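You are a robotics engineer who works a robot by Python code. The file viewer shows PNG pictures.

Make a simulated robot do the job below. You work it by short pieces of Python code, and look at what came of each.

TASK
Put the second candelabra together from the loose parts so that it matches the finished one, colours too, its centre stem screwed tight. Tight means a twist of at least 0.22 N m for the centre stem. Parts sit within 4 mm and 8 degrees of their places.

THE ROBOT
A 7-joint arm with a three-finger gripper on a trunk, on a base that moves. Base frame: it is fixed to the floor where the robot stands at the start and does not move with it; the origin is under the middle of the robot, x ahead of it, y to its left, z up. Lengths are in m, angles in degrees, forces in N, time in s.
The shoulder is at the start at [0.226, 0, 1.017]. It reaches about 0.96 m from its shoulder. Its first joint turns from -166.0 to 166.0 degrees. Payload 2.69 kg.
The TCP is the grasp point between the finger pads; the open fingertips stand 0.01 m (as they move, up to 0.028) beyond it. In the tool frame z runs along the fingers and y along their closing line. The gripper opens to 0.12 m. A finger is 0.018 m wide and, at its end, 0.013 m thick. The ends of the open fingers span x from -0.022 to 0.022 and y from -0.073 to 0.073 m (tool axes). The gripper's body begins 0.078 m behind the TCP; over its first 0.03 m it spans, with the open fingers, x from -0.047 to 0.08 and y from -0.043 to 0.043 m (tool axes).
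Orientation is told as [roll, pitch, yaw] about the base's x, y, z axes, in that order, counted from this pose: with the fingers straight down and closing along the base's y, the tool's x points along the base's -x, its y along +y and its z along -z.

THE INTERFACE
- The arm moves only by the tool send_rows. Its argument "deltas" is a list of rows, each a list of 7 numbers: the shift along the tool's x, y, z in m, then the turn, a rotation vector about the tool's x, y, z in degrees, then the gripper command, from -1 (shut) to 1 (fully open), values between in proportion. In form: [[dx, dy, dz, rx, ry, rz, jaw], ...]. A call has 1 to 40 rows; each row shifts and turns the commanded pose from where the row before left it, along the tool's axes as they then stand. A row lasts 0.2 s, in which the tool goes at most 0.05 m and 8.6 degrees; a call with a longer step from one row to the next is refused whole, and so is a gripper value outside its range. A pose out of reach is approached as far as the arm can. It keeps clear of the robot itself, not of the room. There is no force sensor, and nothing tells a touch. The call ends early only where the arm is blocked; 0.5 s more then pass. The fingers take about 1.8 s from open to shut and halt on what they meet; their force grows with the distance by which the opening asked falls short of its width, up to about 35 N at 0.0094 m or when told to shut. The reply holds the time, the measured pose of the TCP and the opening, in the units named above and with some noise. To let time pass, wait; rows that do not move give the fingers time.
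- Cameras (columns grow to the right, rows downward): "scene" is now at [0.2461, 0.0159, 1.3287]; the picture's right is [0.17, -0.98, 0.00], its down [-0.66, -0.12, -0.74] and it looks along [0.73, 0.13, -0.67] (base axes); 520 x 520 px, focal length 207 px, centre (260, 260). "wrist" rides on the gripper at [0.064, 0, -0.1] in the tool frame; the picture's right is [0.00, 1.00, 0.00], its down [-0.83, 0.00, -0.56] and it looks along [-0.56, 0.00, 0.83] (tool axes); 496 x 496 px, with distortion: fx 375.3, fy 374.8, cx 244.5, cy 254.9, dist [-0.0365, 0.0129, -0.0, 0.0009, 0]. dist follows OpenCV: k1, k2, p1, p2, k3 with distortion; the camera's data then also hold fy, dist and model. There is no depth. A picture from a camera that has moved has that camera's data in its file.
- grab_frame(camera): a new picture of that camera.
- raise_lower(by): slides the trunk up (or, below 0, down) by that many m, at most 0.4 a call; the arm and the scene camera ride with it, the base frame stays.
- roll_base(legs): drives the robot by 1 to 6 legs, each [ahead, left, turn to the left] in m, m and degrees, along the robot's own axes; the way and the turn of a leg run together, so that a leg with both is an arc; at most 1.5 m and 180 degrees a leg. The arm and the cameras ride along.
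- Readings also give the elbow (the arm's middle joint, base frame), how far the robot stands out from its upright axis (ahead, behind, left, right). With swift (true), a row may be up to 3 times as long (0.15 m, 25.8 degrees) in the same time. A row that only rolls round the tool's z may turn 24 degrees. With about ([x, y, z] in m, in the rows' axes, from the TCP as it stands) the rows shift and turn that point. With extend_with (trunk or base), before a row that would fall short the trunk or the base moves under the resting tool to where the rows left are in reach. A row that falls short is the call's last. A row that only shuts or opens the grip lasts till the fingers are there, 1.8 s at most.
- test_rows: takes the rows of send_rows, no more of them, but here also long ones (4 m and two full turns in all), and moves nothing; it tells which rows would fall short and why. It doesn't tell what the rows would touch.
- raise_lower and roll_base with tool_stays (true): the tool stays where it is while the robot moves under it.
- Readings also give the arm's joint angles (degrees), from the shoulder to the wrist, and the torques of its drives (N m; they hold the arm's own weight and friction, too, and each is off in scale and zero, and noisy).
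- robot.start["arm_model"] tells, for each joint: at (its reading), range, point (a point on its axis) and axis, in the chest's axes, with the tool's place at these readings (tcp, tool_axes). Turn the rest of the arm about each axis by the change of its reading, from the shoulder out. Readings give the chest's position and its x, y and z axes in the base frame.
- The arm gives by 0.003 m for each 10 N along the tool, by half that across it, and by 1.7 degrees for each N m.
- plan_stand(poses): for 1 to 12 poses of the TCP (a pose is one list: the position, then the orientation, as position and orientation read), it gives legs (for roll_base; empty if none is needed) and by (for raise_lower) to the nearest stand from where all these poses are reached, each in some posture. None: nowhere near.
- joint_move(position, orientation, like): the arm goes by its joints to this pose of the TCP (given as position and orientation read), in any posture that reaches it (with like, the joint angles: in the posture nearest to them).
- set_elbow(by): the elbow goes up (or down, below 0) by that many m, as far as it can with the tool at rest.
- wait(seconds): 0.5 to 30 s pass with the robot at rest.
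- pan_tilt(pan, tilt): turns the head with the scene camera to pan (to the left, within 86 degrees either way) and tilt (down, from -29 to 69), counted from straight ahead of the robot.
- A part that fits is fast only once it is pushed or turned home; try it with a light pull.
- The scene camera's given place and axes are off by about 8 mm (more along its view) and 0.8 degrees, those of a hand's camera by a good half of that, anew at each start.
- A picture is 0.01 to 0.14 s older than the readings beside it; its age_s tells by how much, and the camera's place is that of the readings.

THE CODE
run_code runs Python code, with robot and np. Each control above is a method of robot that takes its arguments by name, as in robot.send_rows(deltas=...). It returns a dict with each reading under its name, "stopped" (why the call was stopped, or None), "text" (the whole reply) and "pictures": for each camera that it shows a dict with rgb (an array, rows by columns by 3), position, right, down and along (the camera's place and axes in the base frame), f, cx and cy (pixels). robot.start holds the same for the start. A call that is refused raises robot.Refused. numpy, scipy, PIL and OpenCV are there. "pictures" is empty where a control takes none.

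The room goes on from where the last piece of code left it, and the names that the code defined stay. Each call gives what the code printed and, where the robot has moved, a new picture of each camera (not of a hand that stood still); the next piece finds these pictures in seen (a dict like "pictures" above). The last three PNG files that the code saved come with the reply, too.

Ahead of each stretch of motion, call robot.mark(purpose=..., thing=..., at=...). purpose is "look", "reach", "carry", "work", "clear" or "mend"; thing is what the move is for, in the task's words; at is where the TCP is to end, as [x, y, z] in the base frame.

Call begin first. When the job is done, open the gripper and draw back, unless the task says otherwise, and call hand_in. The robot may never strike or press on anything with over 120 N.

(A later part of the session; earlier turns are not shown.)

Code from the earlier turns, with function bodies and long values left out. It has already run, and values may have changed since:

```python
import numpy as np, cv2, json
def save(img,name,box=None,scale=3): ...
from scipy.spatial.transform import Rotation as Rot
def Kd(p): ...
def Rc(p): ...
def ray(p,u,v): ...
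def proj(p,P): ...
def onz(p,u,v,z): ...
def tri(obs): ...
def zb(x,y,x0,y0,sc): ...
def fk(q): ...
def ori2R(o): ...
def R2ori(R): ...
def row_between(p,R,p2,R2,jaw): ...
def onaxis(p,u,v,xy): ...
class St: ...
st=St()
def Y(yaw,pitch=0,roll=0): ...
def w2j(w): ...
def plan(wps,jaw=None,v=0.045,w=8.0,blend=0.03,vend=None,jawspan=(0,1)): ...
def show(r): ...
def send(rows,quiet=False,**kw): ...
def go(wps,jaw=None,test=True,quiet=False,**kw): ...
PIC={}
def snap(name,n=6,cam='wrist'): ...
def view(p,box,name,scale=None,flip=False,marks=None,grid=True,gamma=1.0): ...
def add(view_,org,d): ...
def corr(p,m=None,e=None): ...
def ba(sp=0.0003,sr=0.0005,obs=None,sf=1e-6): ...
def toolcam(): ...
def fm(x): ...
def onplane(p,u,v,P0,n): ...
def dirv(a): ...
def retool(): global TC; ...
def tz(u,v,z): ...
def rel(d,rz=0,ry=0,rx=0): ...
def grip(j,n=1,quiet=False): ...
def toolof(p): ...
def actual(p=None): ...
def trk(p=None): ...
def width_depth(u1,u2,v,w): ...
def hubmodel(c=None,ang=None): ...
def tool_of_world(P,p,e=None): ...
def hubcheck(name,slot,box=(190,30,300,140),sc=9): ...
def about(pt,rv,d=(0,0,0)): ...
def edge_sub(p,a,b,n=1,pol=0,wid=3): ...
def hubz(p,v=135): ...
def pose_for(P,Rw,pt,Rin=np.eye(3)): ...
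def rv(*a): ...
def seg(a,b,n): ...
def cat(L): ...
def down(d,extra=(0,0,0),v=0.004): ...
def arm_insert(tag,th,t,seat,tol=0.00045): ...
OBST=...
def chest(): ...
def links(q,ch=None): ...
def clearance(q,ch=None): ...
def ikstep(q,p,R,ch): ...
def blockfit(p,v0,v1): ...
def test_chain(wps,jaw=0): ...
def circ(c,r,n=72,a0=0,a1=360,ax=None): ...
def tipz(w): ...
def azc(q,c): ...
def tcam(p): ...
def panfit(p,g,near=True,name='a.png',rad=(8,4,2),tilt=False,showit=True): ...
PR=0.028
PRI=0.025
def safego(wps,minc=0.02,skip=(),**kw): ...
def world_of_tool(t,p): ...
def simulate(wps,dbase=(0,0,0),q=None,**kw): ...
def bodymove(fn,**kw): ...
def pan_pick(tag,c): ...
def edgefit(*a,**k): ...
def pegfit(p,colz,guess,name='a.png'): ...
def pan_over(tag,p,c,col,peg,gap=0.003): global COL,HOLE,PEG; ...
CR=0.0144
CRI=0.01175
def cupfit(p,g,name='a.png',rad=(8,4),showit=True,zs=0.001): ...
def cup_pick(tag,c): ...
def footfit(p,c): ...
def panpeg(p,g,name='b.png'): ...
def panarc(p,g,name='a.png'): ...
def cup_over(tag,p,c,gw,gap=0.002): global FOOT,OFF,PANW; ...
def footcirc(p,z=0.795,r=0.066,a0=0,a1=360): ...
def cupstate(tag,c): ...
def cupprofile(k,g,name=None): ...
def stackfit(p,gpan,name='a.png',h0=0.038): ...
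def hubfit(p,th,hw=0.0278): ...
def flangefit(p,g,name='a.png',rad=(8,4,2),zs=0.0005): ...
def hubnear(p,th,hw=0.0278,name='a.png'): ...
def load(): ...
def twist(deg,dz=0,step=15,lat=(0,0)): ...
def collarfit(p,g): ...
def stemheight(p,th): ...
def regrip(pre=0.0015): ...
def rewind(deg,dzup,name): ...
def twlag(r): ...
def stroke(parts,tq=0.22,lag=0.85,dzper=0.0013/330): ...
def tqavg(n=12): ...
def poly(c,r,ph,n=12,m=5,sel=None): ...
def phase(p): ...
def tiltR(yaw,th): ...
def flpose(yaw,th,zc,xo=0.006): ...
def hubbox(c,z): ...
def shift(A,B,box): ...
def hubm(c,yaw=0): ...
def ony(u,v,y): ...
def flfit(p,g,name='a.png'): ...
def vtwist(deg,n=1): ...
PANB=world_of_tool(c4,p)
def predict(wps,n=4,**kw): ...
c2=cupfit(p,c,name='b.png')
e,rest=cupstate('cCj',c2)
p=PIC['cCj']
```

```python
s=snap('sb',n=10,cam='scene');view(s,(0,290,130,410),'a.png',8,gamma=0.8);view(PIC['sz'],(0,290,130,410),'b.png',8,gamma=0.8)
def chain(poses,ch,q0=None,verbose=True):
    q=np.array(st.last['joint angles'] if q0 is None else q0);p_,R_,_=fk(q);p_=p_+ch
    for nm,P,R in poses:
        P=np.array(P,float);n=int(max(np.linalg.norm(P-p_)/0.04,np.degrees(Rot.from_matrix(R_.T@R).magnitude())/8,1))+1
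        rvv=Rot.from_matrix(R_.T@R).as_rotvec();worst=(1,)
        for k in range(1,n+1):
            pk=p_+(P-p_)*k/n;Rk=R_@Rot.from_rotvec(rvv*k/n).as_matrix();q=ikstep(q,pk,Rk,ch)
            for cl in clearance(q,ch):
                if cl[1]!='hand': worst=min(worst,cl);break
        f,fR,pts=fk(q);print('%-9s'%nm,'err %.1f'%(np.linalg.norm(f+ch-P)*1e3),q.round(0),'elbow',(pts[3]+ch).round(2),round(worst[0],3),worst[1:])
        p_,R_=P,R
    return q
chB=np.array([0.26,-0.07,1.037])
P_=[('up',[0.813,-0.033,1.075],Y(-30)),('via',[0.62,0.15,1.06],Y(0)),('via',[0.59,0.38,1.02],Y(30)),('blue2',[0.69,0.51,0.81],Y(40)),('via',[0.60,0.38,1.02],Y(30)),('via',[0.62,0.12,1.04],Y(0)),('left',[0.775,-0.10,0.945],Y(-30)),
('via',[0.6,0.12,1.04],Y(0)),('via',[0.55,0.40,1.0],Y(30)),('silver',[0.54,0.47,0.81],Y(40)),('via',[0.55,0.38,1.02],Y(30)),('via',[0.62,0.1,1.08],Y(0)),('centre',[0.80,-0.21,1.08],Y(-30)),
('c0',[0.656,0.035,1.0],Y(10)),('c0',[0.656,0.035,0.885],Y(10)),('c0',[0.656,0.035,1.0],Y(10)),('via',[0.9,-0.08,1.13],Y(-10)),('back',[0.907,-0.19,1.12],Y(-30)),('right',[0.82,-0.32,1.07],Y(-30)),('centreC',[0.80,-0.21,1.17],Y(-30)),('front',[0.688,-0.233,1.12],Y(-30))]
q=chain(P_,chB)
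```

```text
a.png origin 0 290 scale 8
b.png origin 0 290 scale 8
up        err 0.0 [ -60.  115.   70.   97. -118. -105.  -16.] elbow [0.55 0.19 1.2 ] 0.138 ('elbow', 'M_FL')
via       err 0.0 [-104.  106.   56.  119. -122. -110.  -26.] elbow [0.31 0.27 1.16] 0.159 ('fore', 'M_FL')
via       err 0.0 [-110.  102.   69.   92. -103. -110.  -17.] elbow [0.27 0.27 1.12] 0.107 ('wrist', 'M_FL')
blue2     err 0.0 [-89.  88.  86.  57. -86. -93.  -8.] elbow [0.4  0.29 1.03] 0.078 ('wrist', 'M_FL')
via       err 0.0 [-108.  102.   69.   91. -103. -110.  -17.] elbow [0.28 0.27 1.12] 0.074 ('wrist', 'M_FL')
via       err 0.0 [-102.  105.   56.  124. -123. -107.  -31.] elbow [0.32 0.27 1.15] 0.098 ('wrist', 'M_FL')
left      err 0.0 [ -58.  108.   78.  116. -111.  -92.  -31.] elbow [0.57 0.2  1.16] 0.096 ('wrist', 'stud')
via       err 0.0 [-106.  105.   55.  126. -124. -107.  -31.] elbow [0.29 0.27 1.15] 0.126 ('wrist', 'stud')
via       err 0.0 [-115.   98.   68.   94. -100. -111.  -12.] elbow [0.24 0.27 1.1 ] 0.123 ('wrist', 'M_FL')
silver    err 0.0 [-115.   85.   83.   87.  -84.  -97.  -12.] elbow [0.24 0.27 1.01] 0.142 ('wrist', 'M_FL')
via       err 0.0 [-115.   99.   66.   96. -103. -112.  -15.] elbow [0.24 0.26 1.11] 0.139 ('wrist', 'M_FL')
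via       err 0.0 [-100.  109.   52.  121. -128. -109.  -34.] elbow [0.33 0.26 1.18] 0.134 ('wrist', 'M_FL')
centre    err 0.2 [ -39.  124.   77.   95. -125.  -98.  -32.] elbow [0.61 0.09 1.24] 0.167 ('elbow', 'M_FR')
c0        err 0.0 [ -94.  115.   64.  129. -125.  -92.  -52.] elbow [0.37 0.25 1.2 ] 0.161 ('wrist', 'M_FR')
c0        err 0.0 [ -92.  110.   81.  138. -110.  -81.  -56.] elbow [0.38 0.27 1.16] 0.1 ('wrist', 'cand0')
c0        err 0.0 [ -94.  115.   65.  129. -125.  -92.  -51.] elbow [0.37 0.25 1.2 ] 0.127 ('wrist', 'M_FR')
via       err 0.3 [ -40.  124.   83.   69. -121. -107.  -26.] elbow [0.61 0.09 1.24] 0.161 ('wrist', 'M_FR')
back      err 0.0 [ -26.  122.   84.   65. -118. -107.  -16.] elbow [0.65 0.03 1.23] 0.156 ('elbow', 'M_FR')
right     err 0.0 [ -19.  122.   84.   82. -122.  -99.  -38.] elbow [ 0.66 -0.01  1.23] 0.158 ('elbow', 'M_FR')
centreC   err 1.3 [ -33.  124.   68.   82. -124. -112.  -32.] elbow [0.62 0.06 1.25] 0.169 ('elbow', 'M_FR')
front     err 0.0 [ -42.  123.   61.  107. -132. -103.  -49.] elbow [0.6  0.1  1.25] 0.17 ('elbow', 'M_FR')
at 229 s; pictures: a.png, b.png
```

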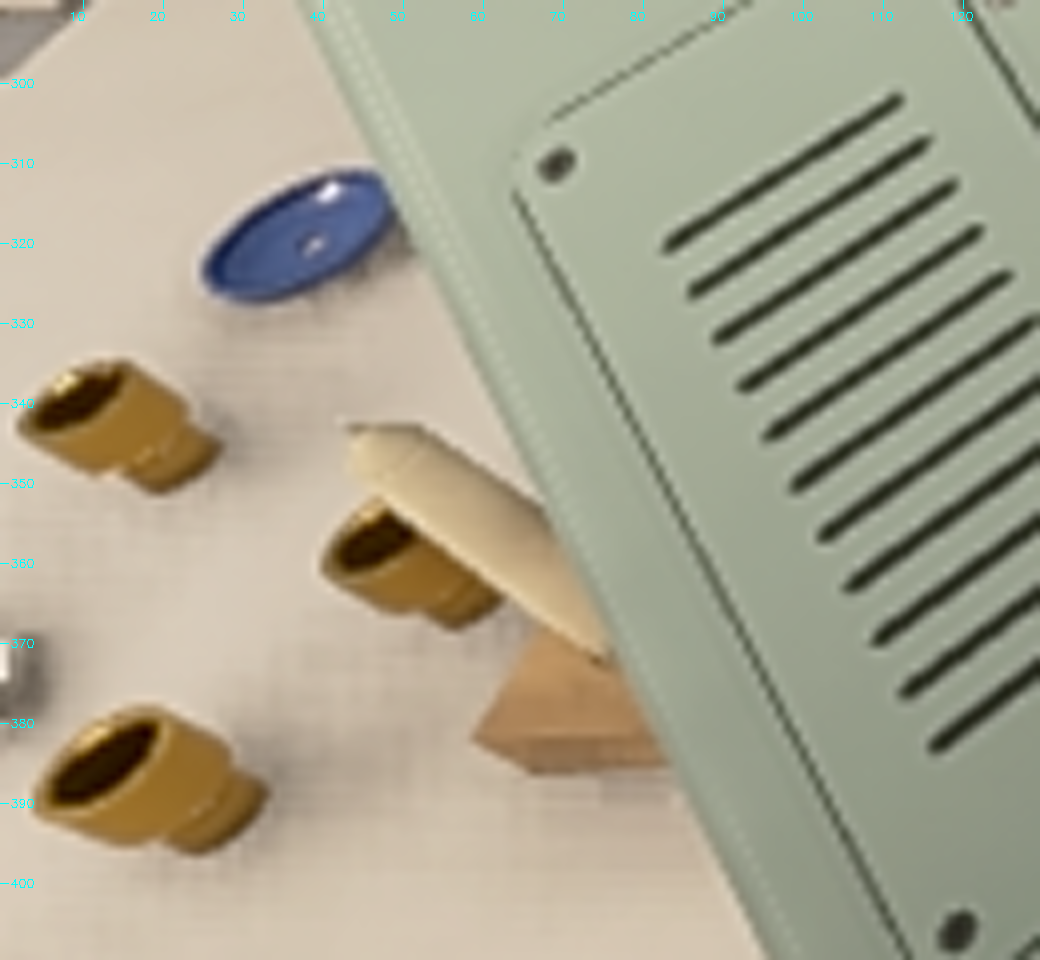

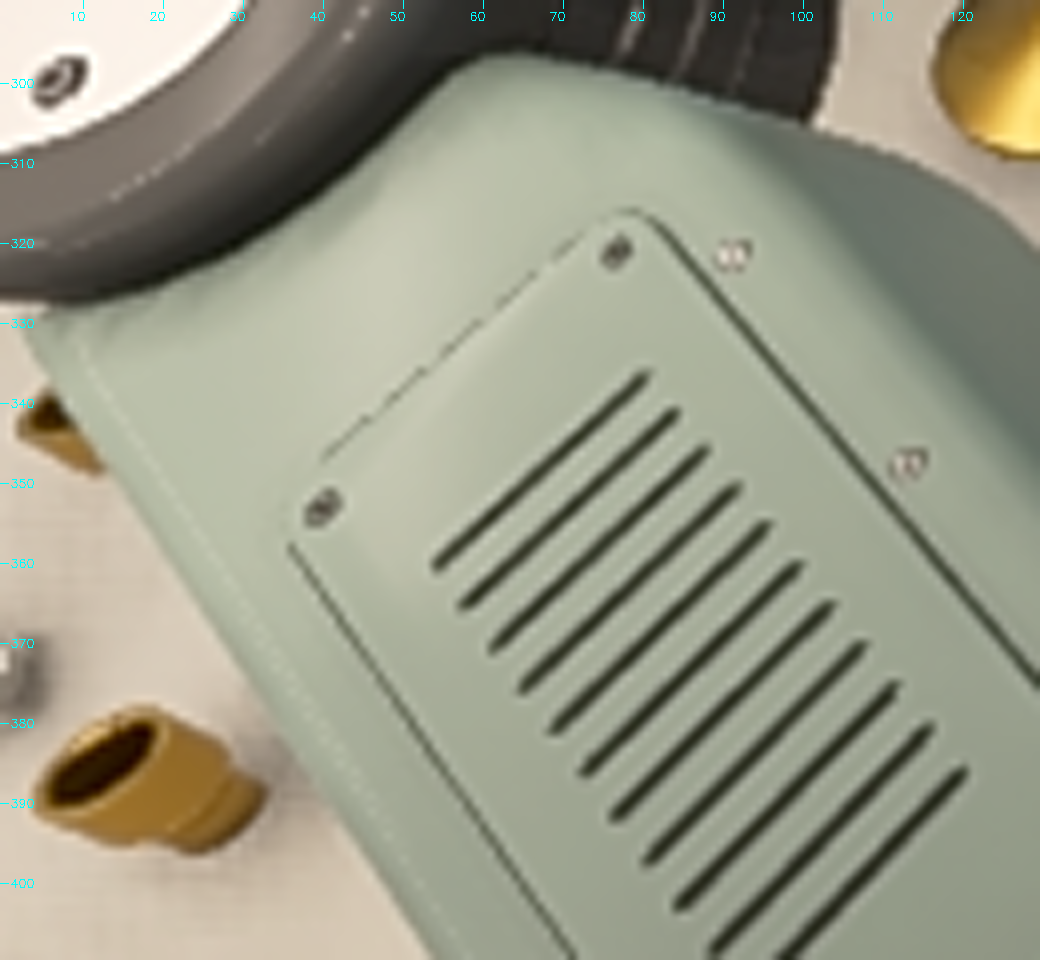

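```python
s=PIC['sb']
L={k:onz(s,u,v,z) for k,(u,v,z) in dict(cupE=(9.5,339.5,0.837),cupA=(12.3,385,0.837),cupB=(47,356.5,0.837),blue2=(37.3,319,0.801)).items()}
L['silver']=onz(PIC['s1'],127,309.8,0.801);print(L)
print('check green1',onz(PIC['sz'],207.2,320.8,0.801),onz(PIC['s1'],287.3,271.8,0.801),'cupC',onz(PIC['sz'],205,284.5,0.837),onz(PIC['s1'],279.5,244.7,0.837))
robot.mark(purpose='clear',thing='candle cup',at=[0.907,-0.19,1.07])
send([[0,0,-0.001,0,0,0,w2j(0.030)],[0,0,0,0,0,0,w2j(0.042)]],quiet=True)
go([(st.p+[0,0,0.05],None)],v=0.025,jaw=w2j(0.055),quiet=True)
p=snap('cCk');stackfit(p,PANB,h0=0.040)
OBST['backcup']=(PANB[:2],0.79,1.028,0.016)
robot.mark(purpose='reach',thing='blue drip pan',at=[0.69,0.51,0.81])
print(st.last['robot x, y, heading'])
r,d,yw=bodymove(robot.roll_base,legs=[[-0.094,0.157,0]])
a,R=actual();print(st.p,a)
```

```text
{'cupE': array([0.6206, 0.4746, 0.837 ]), 'cupA': array([0.5337, 0.3562, 0.837 ]), 'cupB': array([0.6002, 0.3381, 0.837 ]), 'blue2': array([0.6992, 0.5089, 0.801 ]), 'silver': array([0.5342, 0.4734, 0.801 ])}
check green1 [0.7812 0.0013 0.801 ] [0.7793 0.0104 0.801 ] cupC [0.8878 0.0426 0.837 ] [0.8859 0.0519 0.837 ]
pan [ 0.9061 -0.1882  0.9853] [-0.0426  0.1494] 112
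height if coaxial [39.1167] 44
cup top, free [-0.8894  0.9755 41.9848] 86
a.png origin 180 84 scale 7
[0.229, -0.2271, -0.1]
moved [-0.0931  0.1546 -0.0003] -0.1345721680656105 None [0.1363, -0.0727, -0.2] [0.2609, -0.0709, 1.0357] [-0.613, 0.0]
[ 0.9075 -0.1916  1.0739] [ 0.8121 -0.0339  1.072 ]
at 233 s; pictures: scene, wrist, a.png
```

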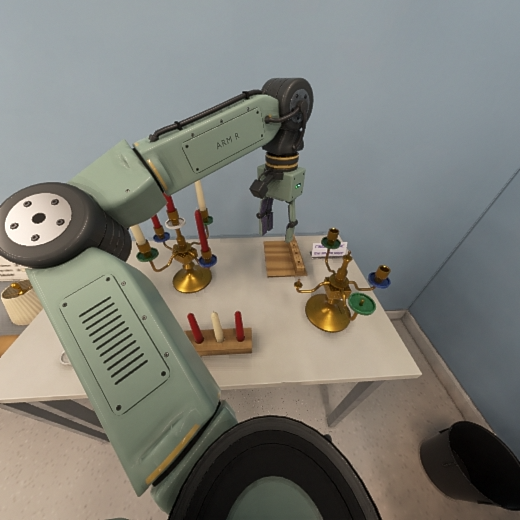

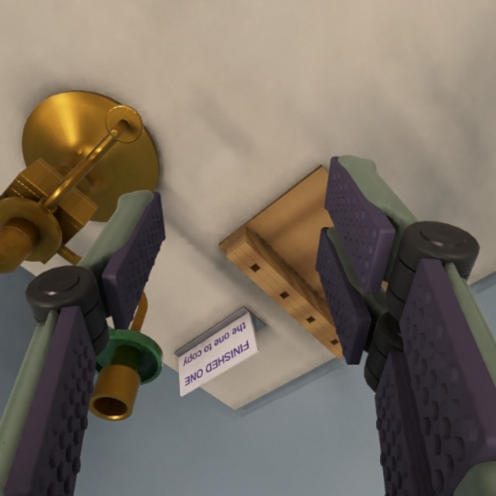

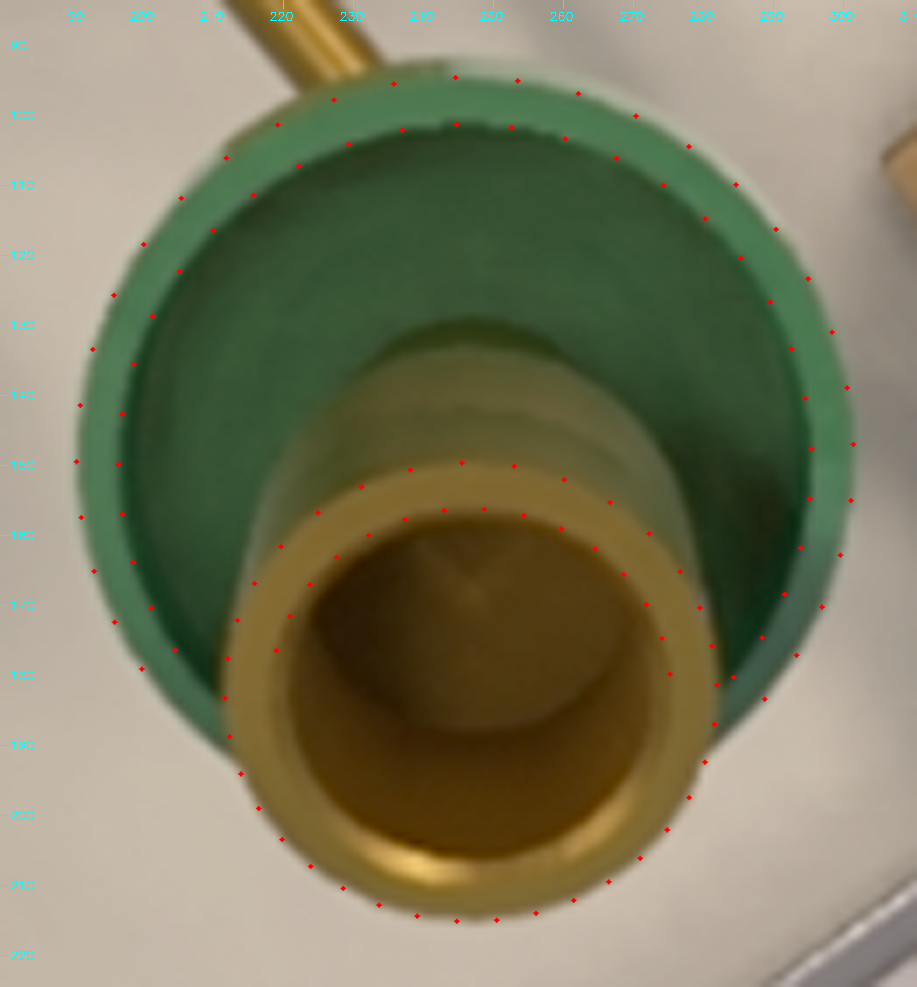

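```python
st.p=st.p+d;st.R=Rot.from_rotvec([0,0,yw]).as_matrix()@st.R
p=snap('B0');trk(p);q=corr(p)
x,inf=edgefit(q,lambda y:circ([y[0],y[1],0.9245],0.012,50),[0.775,-0.100],rad=(10,5,2));print('left collar',x,inf['inl'])
stackfit(p,PANB,h0=0.040,name='b.png')
safego([([0.70,0.06,1.06],Y(-5)),([0.612,0.245,1.05],Y(24))],jaw=w2j(0.068),skip=('hand',),blend=0.06)
p=snap('M1',n=12);trk(p)
```

```text
actual [ 0.8121 -0.0339  1.072 ] track err (tool axes) mm [3.62 1.45 1.57] deg [ 0.42 -0.05 -0.2 ]
left collar [ 0.775  -0.1025] 35
pan [ 0.9042 -0.1873  0.9897] [0.4743 4.231 ] 59
height if coaxial [35.7422] 45
cup top, free [ 3.1306 -3.9805 33.1471] 53
b.png origin 73 328 scale 9
pred q [-110.  107.   63.  109. -116. -109.  -32.] elbow [0.275 0.26  1.155] clear [((0.122, 8), ('wrist', 'M_FL')), ((0.142, 8), ('fore', 'M_FL')), ((0.152, 0), ('elbow', 'M_FL'))]
t 235.7 pos [0.6079, 0.2472, 1.0472] ori [-0.4, 0.1, 24.0] w 0.0684 stopped None
  err mm [-4.1  2.2 -2.8] q [-112.4, 109.3, 64.5, 109.5, -117.9, -105.7, -29.8] elbow [0.2632, 0.2487, 1.1659] chest [0.2605, -0.0704, 1.0352] tq [0.55, 15.22, -8.38, -2.89, -0.07, -0.09, 0.05]
actual [0.6077 0.248  1.0474] track err (tool axes) mm [2.69 4.48 2.64] deg [ 0.25  0.04 -0.  ]
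at 236 s; pictures: scene, wrist, b.png
```

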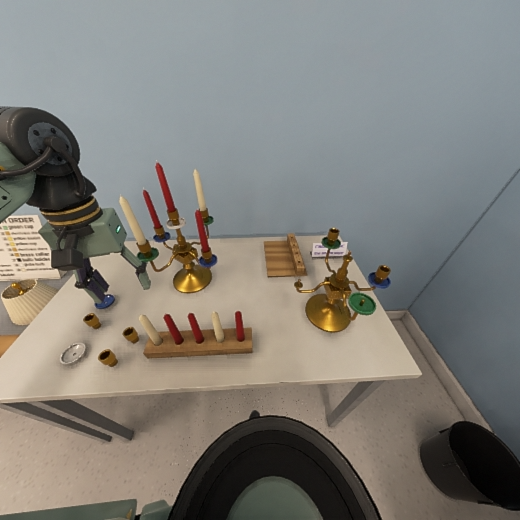

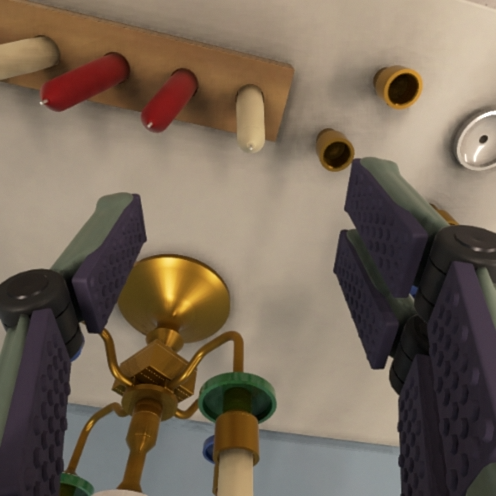

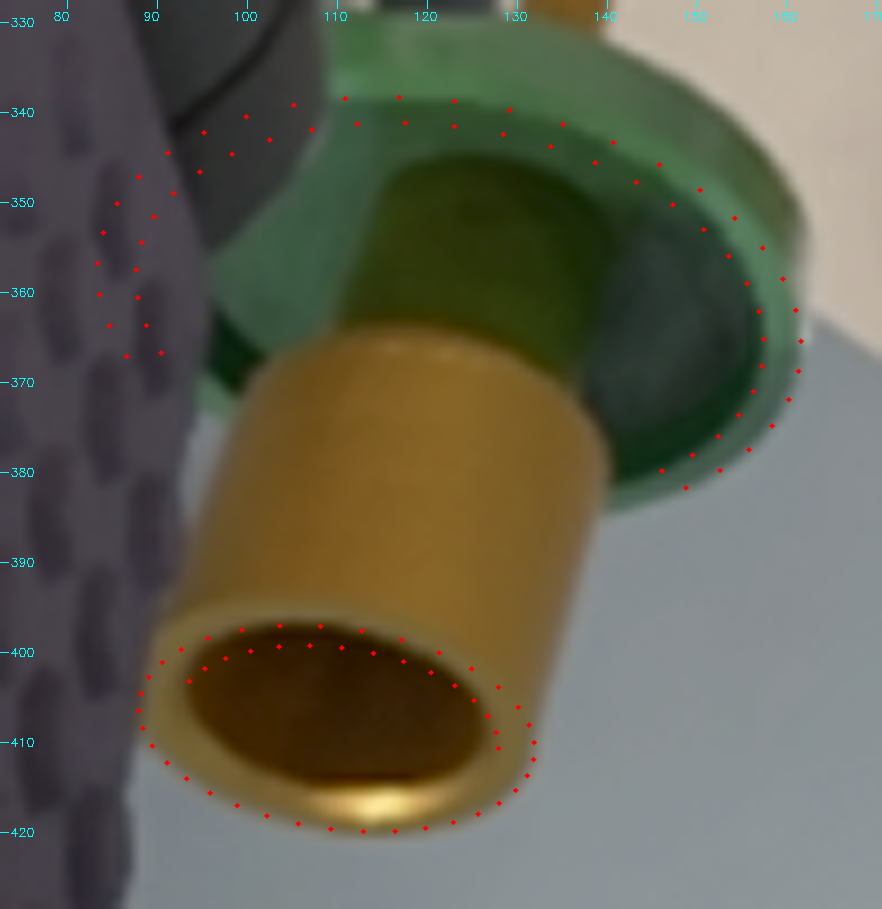

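```python
p=PIC['M1'];q=corr(p)
view(p,(190,360,290,470),'a.png',9,gamma=0.6)
view(p,(100,330,210,470),'b.png',7,gamma=0.6)
s=snap('sM',n=12,cam='scene');view(s,(100,150,400,350),'c.png',4,gamma=0.8)
print(onz(q,237.5,401,0.985))
```

```text
a.png origin 190 360 scale 9
b.png origin 100 330 scale 7
c.png origin 100 150 scale 4
[0.7641 0.3148 0.985 ]
at 236 s; pictures: a.png, b.png, c.png
```

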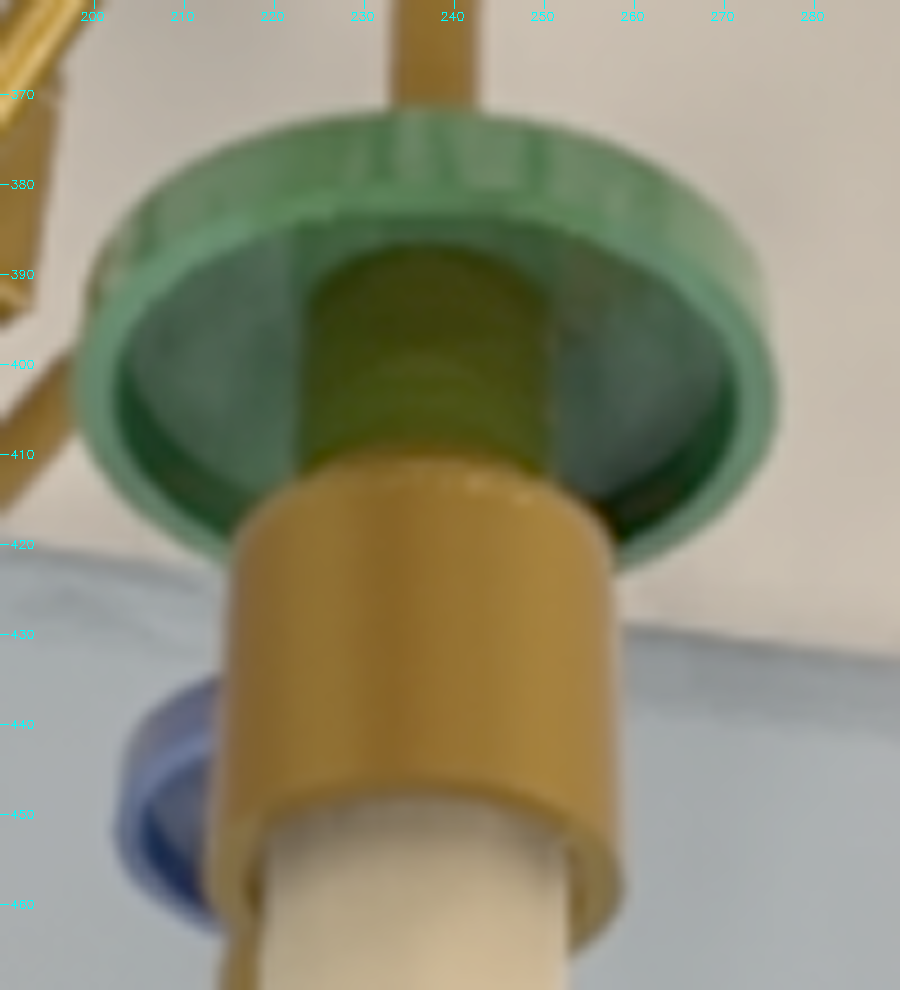

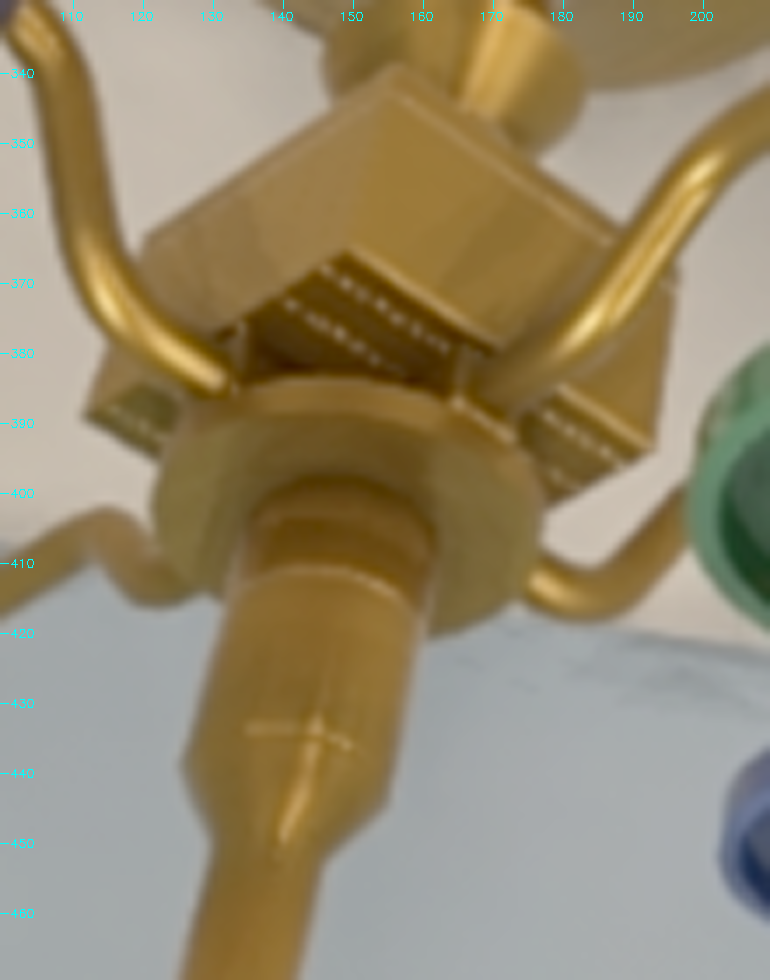

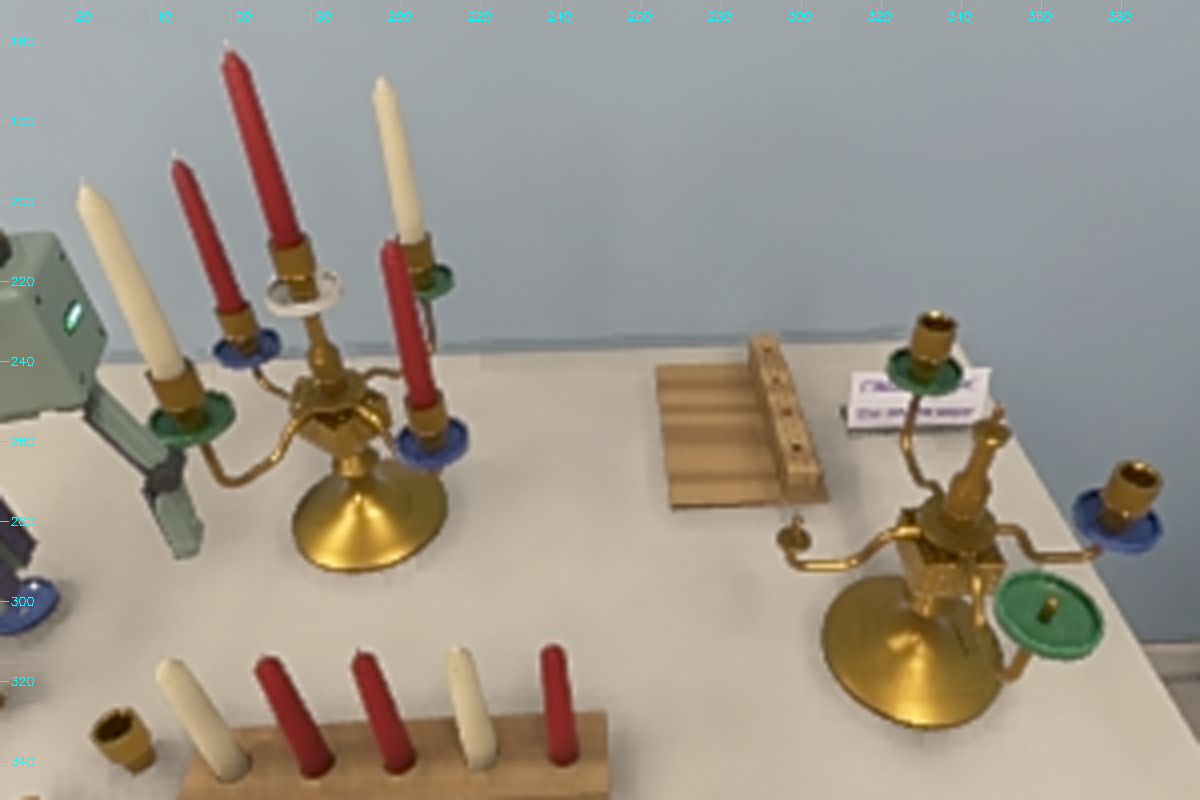

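```python
def sidefit(p,g,name,arcs=(-125,125),far=(70,130),h=0.040):
    q=corr(p);a=azc(q,g)
    m=lambda y:cat([circ(y,PRI,50,a+arcs[0],a+arcs[1]),circ(y,PR,12,a+95,a+arcs[1]) if arcs[1]>100 else circ(y,PR,12,a+arcs[0],a-95),circ(y,PR,12,a+arcs[0],a-95) if arcs[0]<-100 else circ(y,PR,12,a+95,a+arcs[1])])
    x,inf=edgefit(q,m,g,rad=(2.5,2,1.5));U=[inf['uv']];print('pan',x,inf['n'],inf['inl'])
    out={}
    for nm,R,h0,a0,a1 in [('foot',0.0099,-0.0055,-50,50),('shoulder',CR,h-0.024,-45,45),('top inner near',CRI,h,-50,50),('top side+',CR,h,95,125),('top side-',CR,h,-125,-95),('pan bottom',PR,-0.008,-30,30)]:
        y,i2=edgefit(q,lambda y:circ(x+[0,0,y[0]],R,20,a+a0,a+a1),[h0],rad=(3,2,1.5));out[nm]=(round(y[0]*1e3,1),i2['inl']);U.append(i2['uv'])
    print(out);u=np.vstack(U);b=[int(max(0,u[:,0].min()-10)),int(max(0,u[:,1].min()-10)),int(min(496,u[:,0].max()+10)),int(min(496,u[:,1].max()+12))]
    view(p,b,name,8,gamma=0.6,marks=[(u[::2],(255,0,0))]);return x
x=sidefit(PIC['M1'],onz(corr(PIC['M1']),237,402.5,0.985),'a.png')
x2=sidefit(PIC['B0'],onz(corr(PIC['B0']),124,360,0.985),'b.png',arcs=(-125,20))
x2=sidefit(PIC['B0'],onz(corr(PIC['B0']),124,360,0.985),'c.png',arcs=(-20,125))
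```

```text
pan [0.7702 0.317  0.9838] 74 74
{'foot': (np.float64(-8.5), 20), 'shoulder': (np.float64(13.9), 20), 'top inner near': (np.float64(41.5), 16), 'top side+': (np.float64(40.4), 9), 'top side-': (np.float64(38.8), 20), 'pan bottom': (np.float64(-7.0), 20)}
a.png origin 188 361 scale 8
pan [ 0.9074 -0.1908  0.9844] 74 74
{'foot': (np.float64(-8.3), 19), 'shoulder': (np.float64(14.1), 17), 'top inner near': (np.float64(38.5), 19), 'top side+': (np.float64(36.2), 8), 'top side-': (np.float64(39.7), 19), 'pan bottom': (np.float64(-7.0), 15)}
b.png origin 77 318 scale 8
pan [ 0.9089 -0.1924  0.9826] 46 41
{'foot': (np.float64(-8.3), 19), 'shoulder': (np.float64(14.3), 19), 'top inner near': (np.float64(38.9), 20), 'top side+': (np.float64(37.2), 9), 'top side-': (np.float64(40.2), 19), 'pan bottom': (np.float64(-7.1), 17)}
c.png origin 76 318 scale 8
at 236 s; pictures: a.png, b.png, c.png
```

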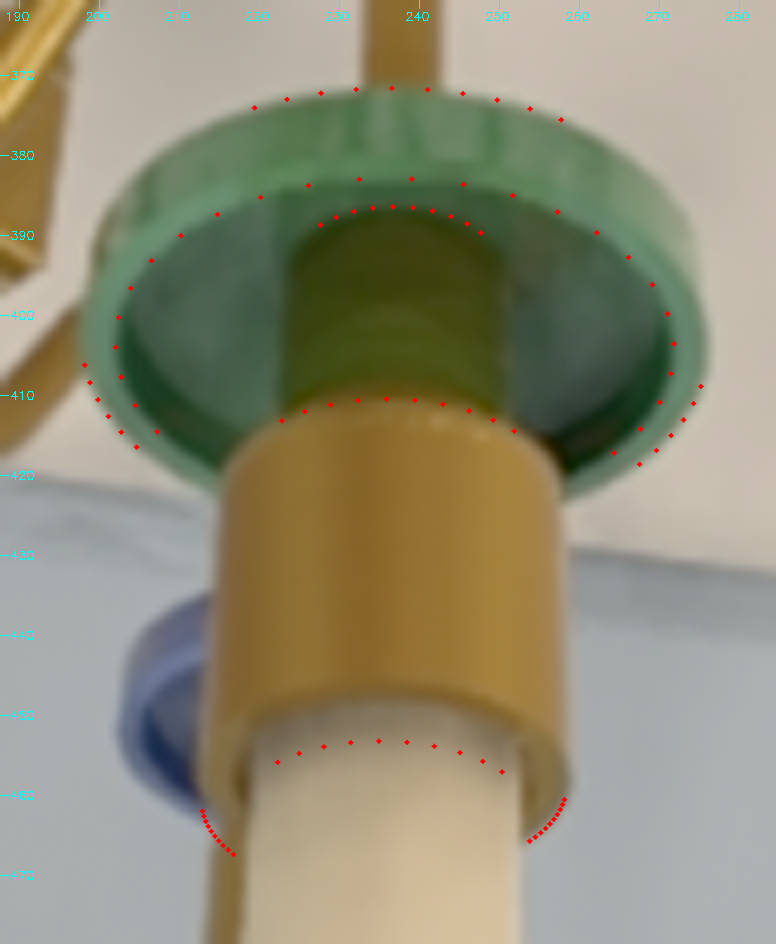

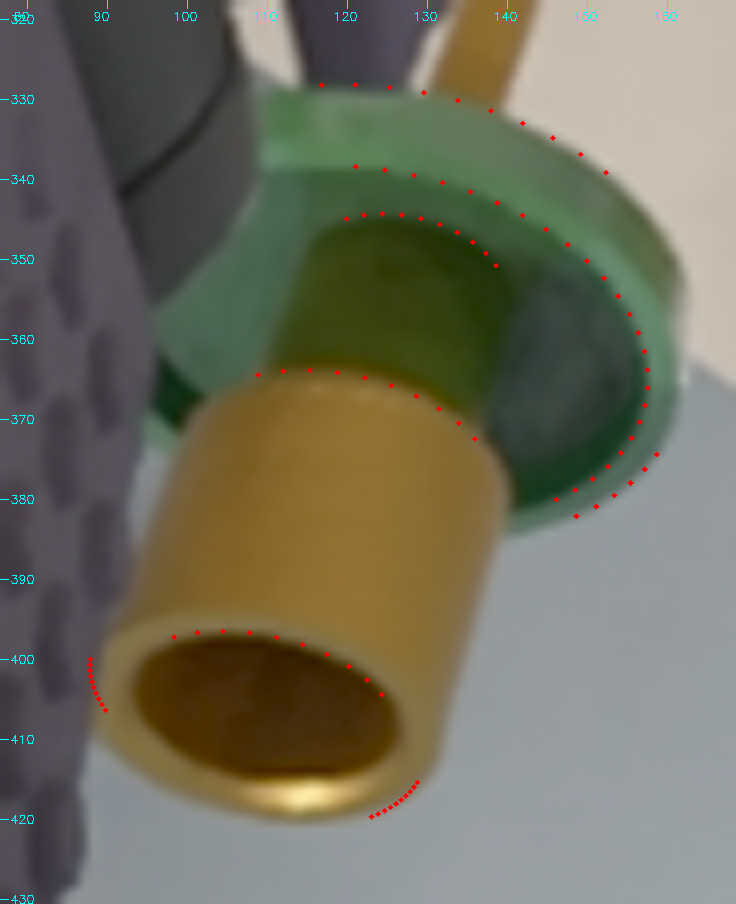

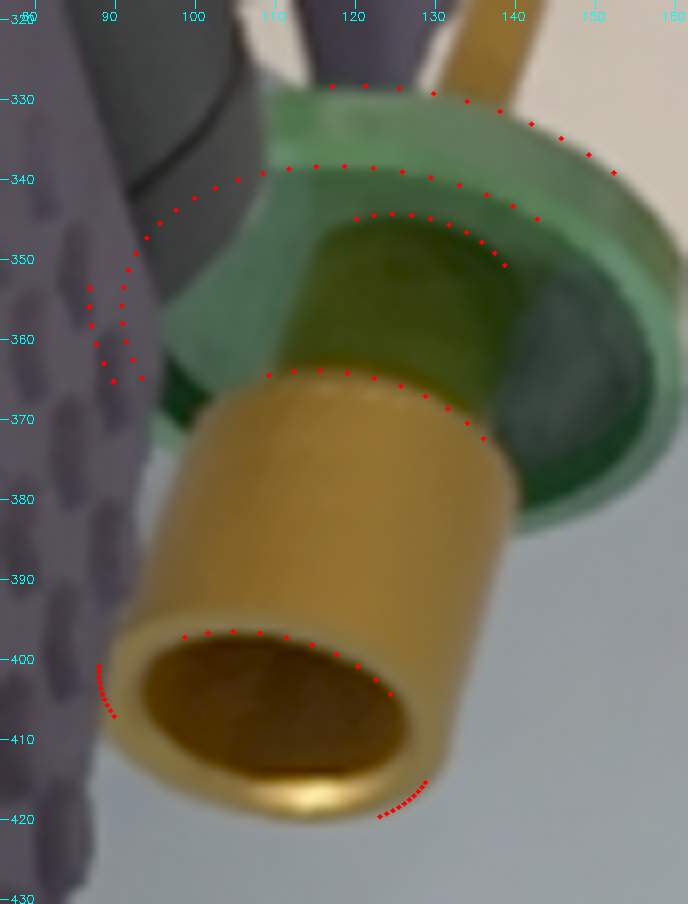

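```python
p=PIC['M1'];q=corr(p)
view(p,(0,0,300,170),'a.png',4,gamma=0.8);view(p,(300,50,496,190),'b.png',5,gamma=0.8)
for k,(u,v) in dict(cupA=(403,88),cupB=(338,156)).items():
    g=onz(q,u,v,0.837);x,inf=edgefit(q,lambda y:cat([circ([y[0],y[1],0.837],CRI,40)]),g[:2],rad=(4,2));print(k,x,inf['inl'],x-L[k][:2]);L[k+'w']=np.r_[x,0.837]
print('silver hole',onz(q,484,139,0.793),L['silver'])
```

```text
a.png origin 0 0 scale 4
b.png origin 300 50 scale 5
cupA [0.5484 0.3547] 34 [ 0.0147 -0.0016]
cupB [0.6145 0.3364] 23 [ 0.0143 -0.0017]
silver hole [0.5508 0.4709 0.793 ] [0.5342 0.4734 0.801 ]
at 236 s; pictures: a.png, b.png
```

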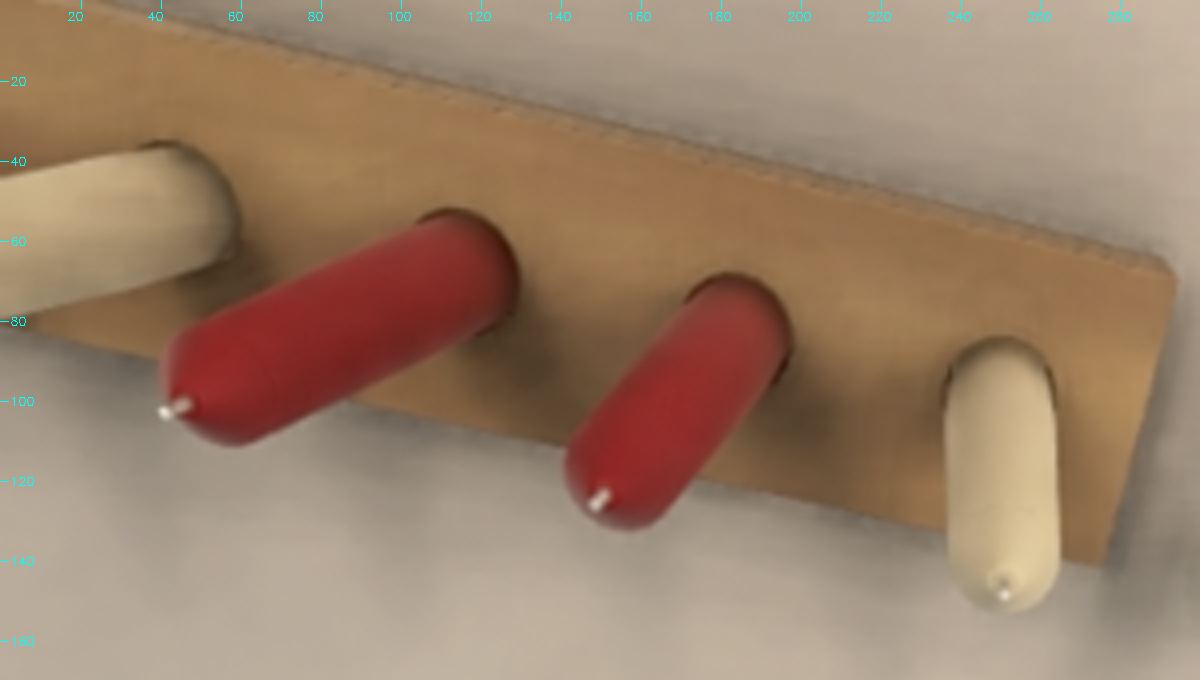

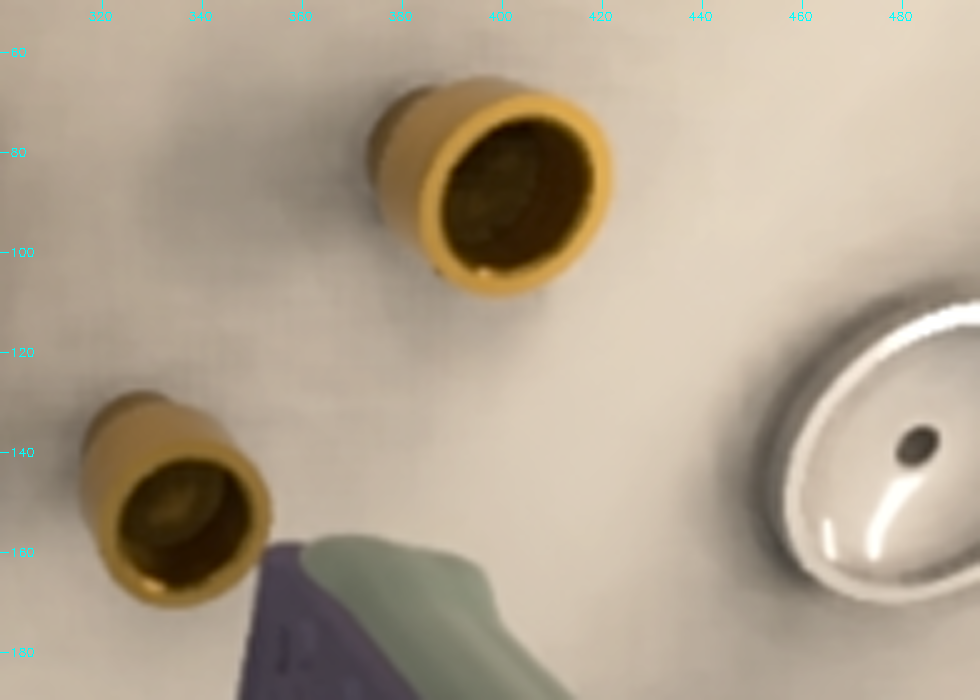

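```python
OBST['M_FL']=(np.array([0.766,0.316]),0.79,1.15,0.025)
B2=np.array([0.7137,0.5072,0.801]);CE=np.array([0.635,0.473,0.837]);SV=np.array([0.551,0.471,0.801]);CA=L['cupAw'];CB=L['cupBw']
safego([([0.615,0.42,1.01],Y(33)),([0.717,0.506,0.93],Y(38)),([0.717,0.506,0.845],Y(38),0.035)],skip=('hand',),blend=0.05)
p=snap('b2a');trk(p);c=panfit(p,tool_of_world(B2,p),rad=(14,6,2));print(world_of_tool(c,p))
```

```text
pred q [-84.  94.  89.  51. -93. -93.  -6.] elbow [0.433 0.283 1.06 ] clear [((0.087, 6), ('wrist', 'M_FL')), ((0.105, 7), ('fore', 'M_FL')), ((0.12, 10), ('elbow', 'cand4'))]
t 238.3 pos [0.7137, 0.5081, 0.8413] ori [-0.2, 0.5, 38.1] w 0.0684 stopped None
  err mm [-3.3  2.1 -3.7] q [-84.4, 92.9, 88.6, 50.8, -91.6, -93.3, -4.9] elbow [0.4316, 0.2815, 1.0589] chest [0.2597, -0.0709, 1.0377] tq [-0.04, 25.01, -7.4, 0.98, 0.11, 0.02, 0.01]
actual [0.7131 0.5081 0.8416] track err (tool axes) mm [1.84 4.05 3.43] deg [ 0.2   0.38 -0.16]
pan rim top in tool [-0.0051 -0.0017  0.0406] [] 134 133 0.09
a.png origin 140 115 scale 5
[0.718  0.5095 0.801 ]
at 238 s; pictures: scene, wrist, a.png
```

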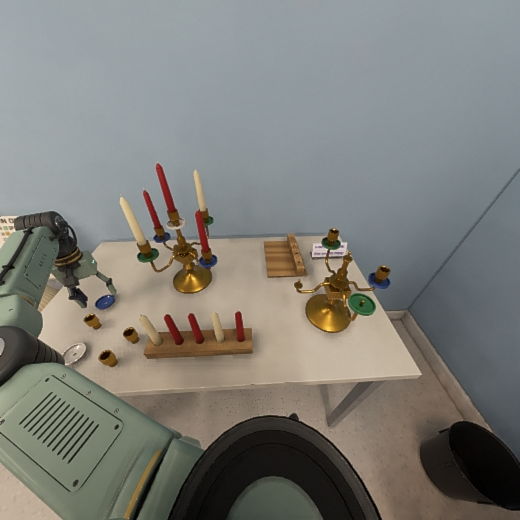

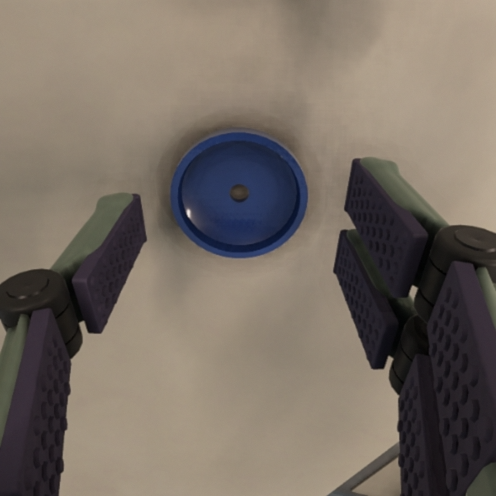

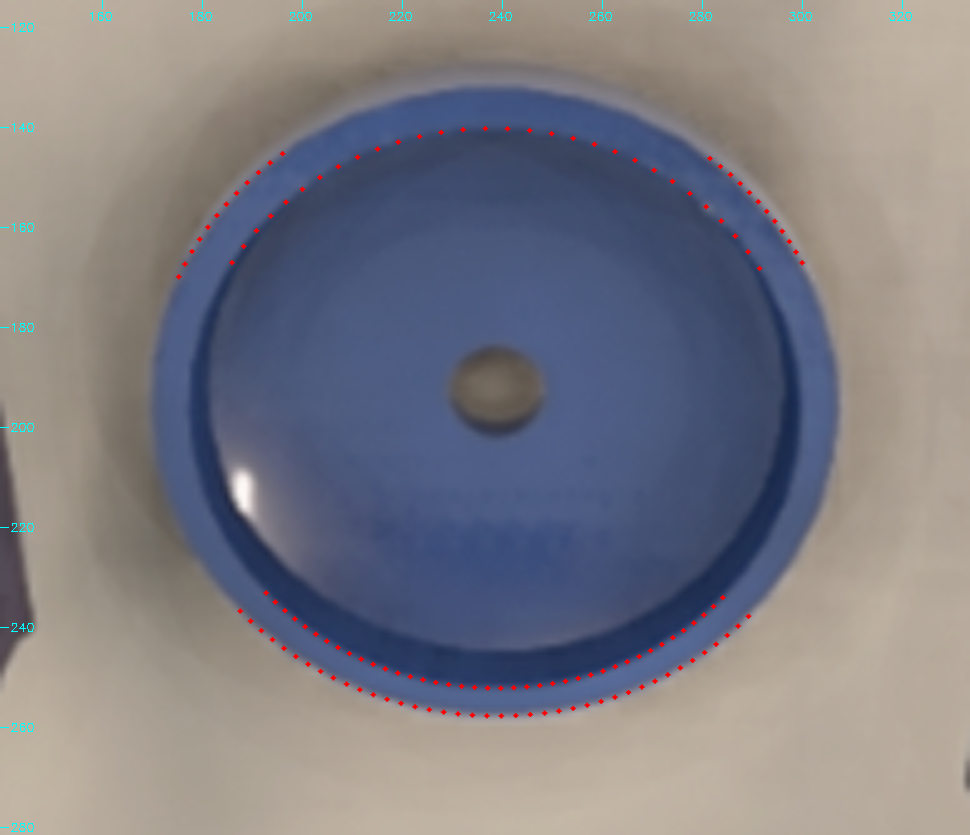

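```python
c=pan_pick('b2',c)
PL=np.array([0.775,-0.1015,0.9465]);YAW=10
robot.mark(purpose='carry',thing='blue drip pan',at=[0.775,-0.1015,0.946])
tgt=PL+0.046*dirv(YAW)+[0,0,0.038]
safego([(st.p+[-0.005,-0.002,0.10],None),([0.615,0.41,1.02],Y(33)),([0.615,0.19,1.03],Y(22)),([0.76,-0.04,1.02],Y(12)),(tgt,Y(YAW),0.04)],skip=('hand',),blend=0.06)
p=snap('b2g');trk(p);c2=panfit(p,c,tilt=True,name='b.png');col,peg=pegfit(p,0.9245,PL)
```

```text
t 239.6 pos [0.7162, 0.5087, 0.8102] ori [-0.2, 0.5, 38.1] w 0.0644 stopped None
  err mm [-5.9  1.  -4.2] q [-83.8, 90.3, 89.0, 50.0, -89.8, -91.3, -4.7] elbow [0.4355, 0.281, 1.0368] chest [0.2596, -0.0709, 1.0377] tq [0.04, 25.73, -7.54, 1.29, 0.09, 0.0, 0.01]
actual [0.7172 0.509  0.8103] track err (tool axes) mm [3.07 4.   4.15] deg [ 0.24  0.39 -0.16]
pan rim top in tool [-0.0014 -0.0005  0.01  ] [] 133 131 0.1
b.png origin 128 133 scale 4
t 240.3 pos [0.7186, 0.5086, 0.8111] ori [-0.3, 0.2, 38.2] w 0.0544 stopped None
  err mm [-4.9  0.4 -3.3] q [-83.3, 90.3, 88.9, 49.4, -89.7, -91.3, -4.5] elbow [0.4372, 0.2805, 1.0397] chest [0.2596, -0.0709, 1.0377] tq [0.02, 25.75, -7.16, 1.4, 0.03, -0.09, 0.03]
pan rim top in tool [ 0.0003 -0.0001  0.0106] [-0.2062 -0.5694] 132 130 0.08
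b.png origin 129 127 scale 4
pred q [ -55.  118.   84.  105. -119.  -89.  -61.] elbow [0.569 0.167 1.212] clear [((0.082, 3), ('wrist', 'M_FL')), ((0.102, 3), ('fore', 'M_FL')), ((0.109, 0), ('elbow', 'cand4'))]
t 244.8 pos [0.818, -0.0888, 0.9852] ori [-0.4, 0.1, 10.3] w 0.0544 stopped None
  err mm [-2.3  4.7  0.7] q [-54.7, 110.1, 77.3, 105.2, -113.0, -96.0, -64.5] elbow [0.583, 0.1833, 1.166] chest [0.2605, -0.071, 1.0348] tq [0.18, 15.76, -8.77, -2.5, 0.08, -0.02, 0.01]
actual [ 0.8189 -0.0913  0.9849] track err (tool axes) mm [ 0.99  2.4  -0.38] deg [ 0.47  0.02 -0.3 ]
pan rim top in tool [ 0.0003 -0.0001  0.0103] [-0.2687 -0.2998] 129 126 0.06
b.png origin 129 127 scale 4
collar [45.3183 -4.9052 12.0071] z 0.06038142742302033 55 peg top [45.7849 -4.7787] 0.03838142742302033 26
a.png origin 184 7 scale 8
at 245 s; pictures: scene, wrist, b.png, a.png
```

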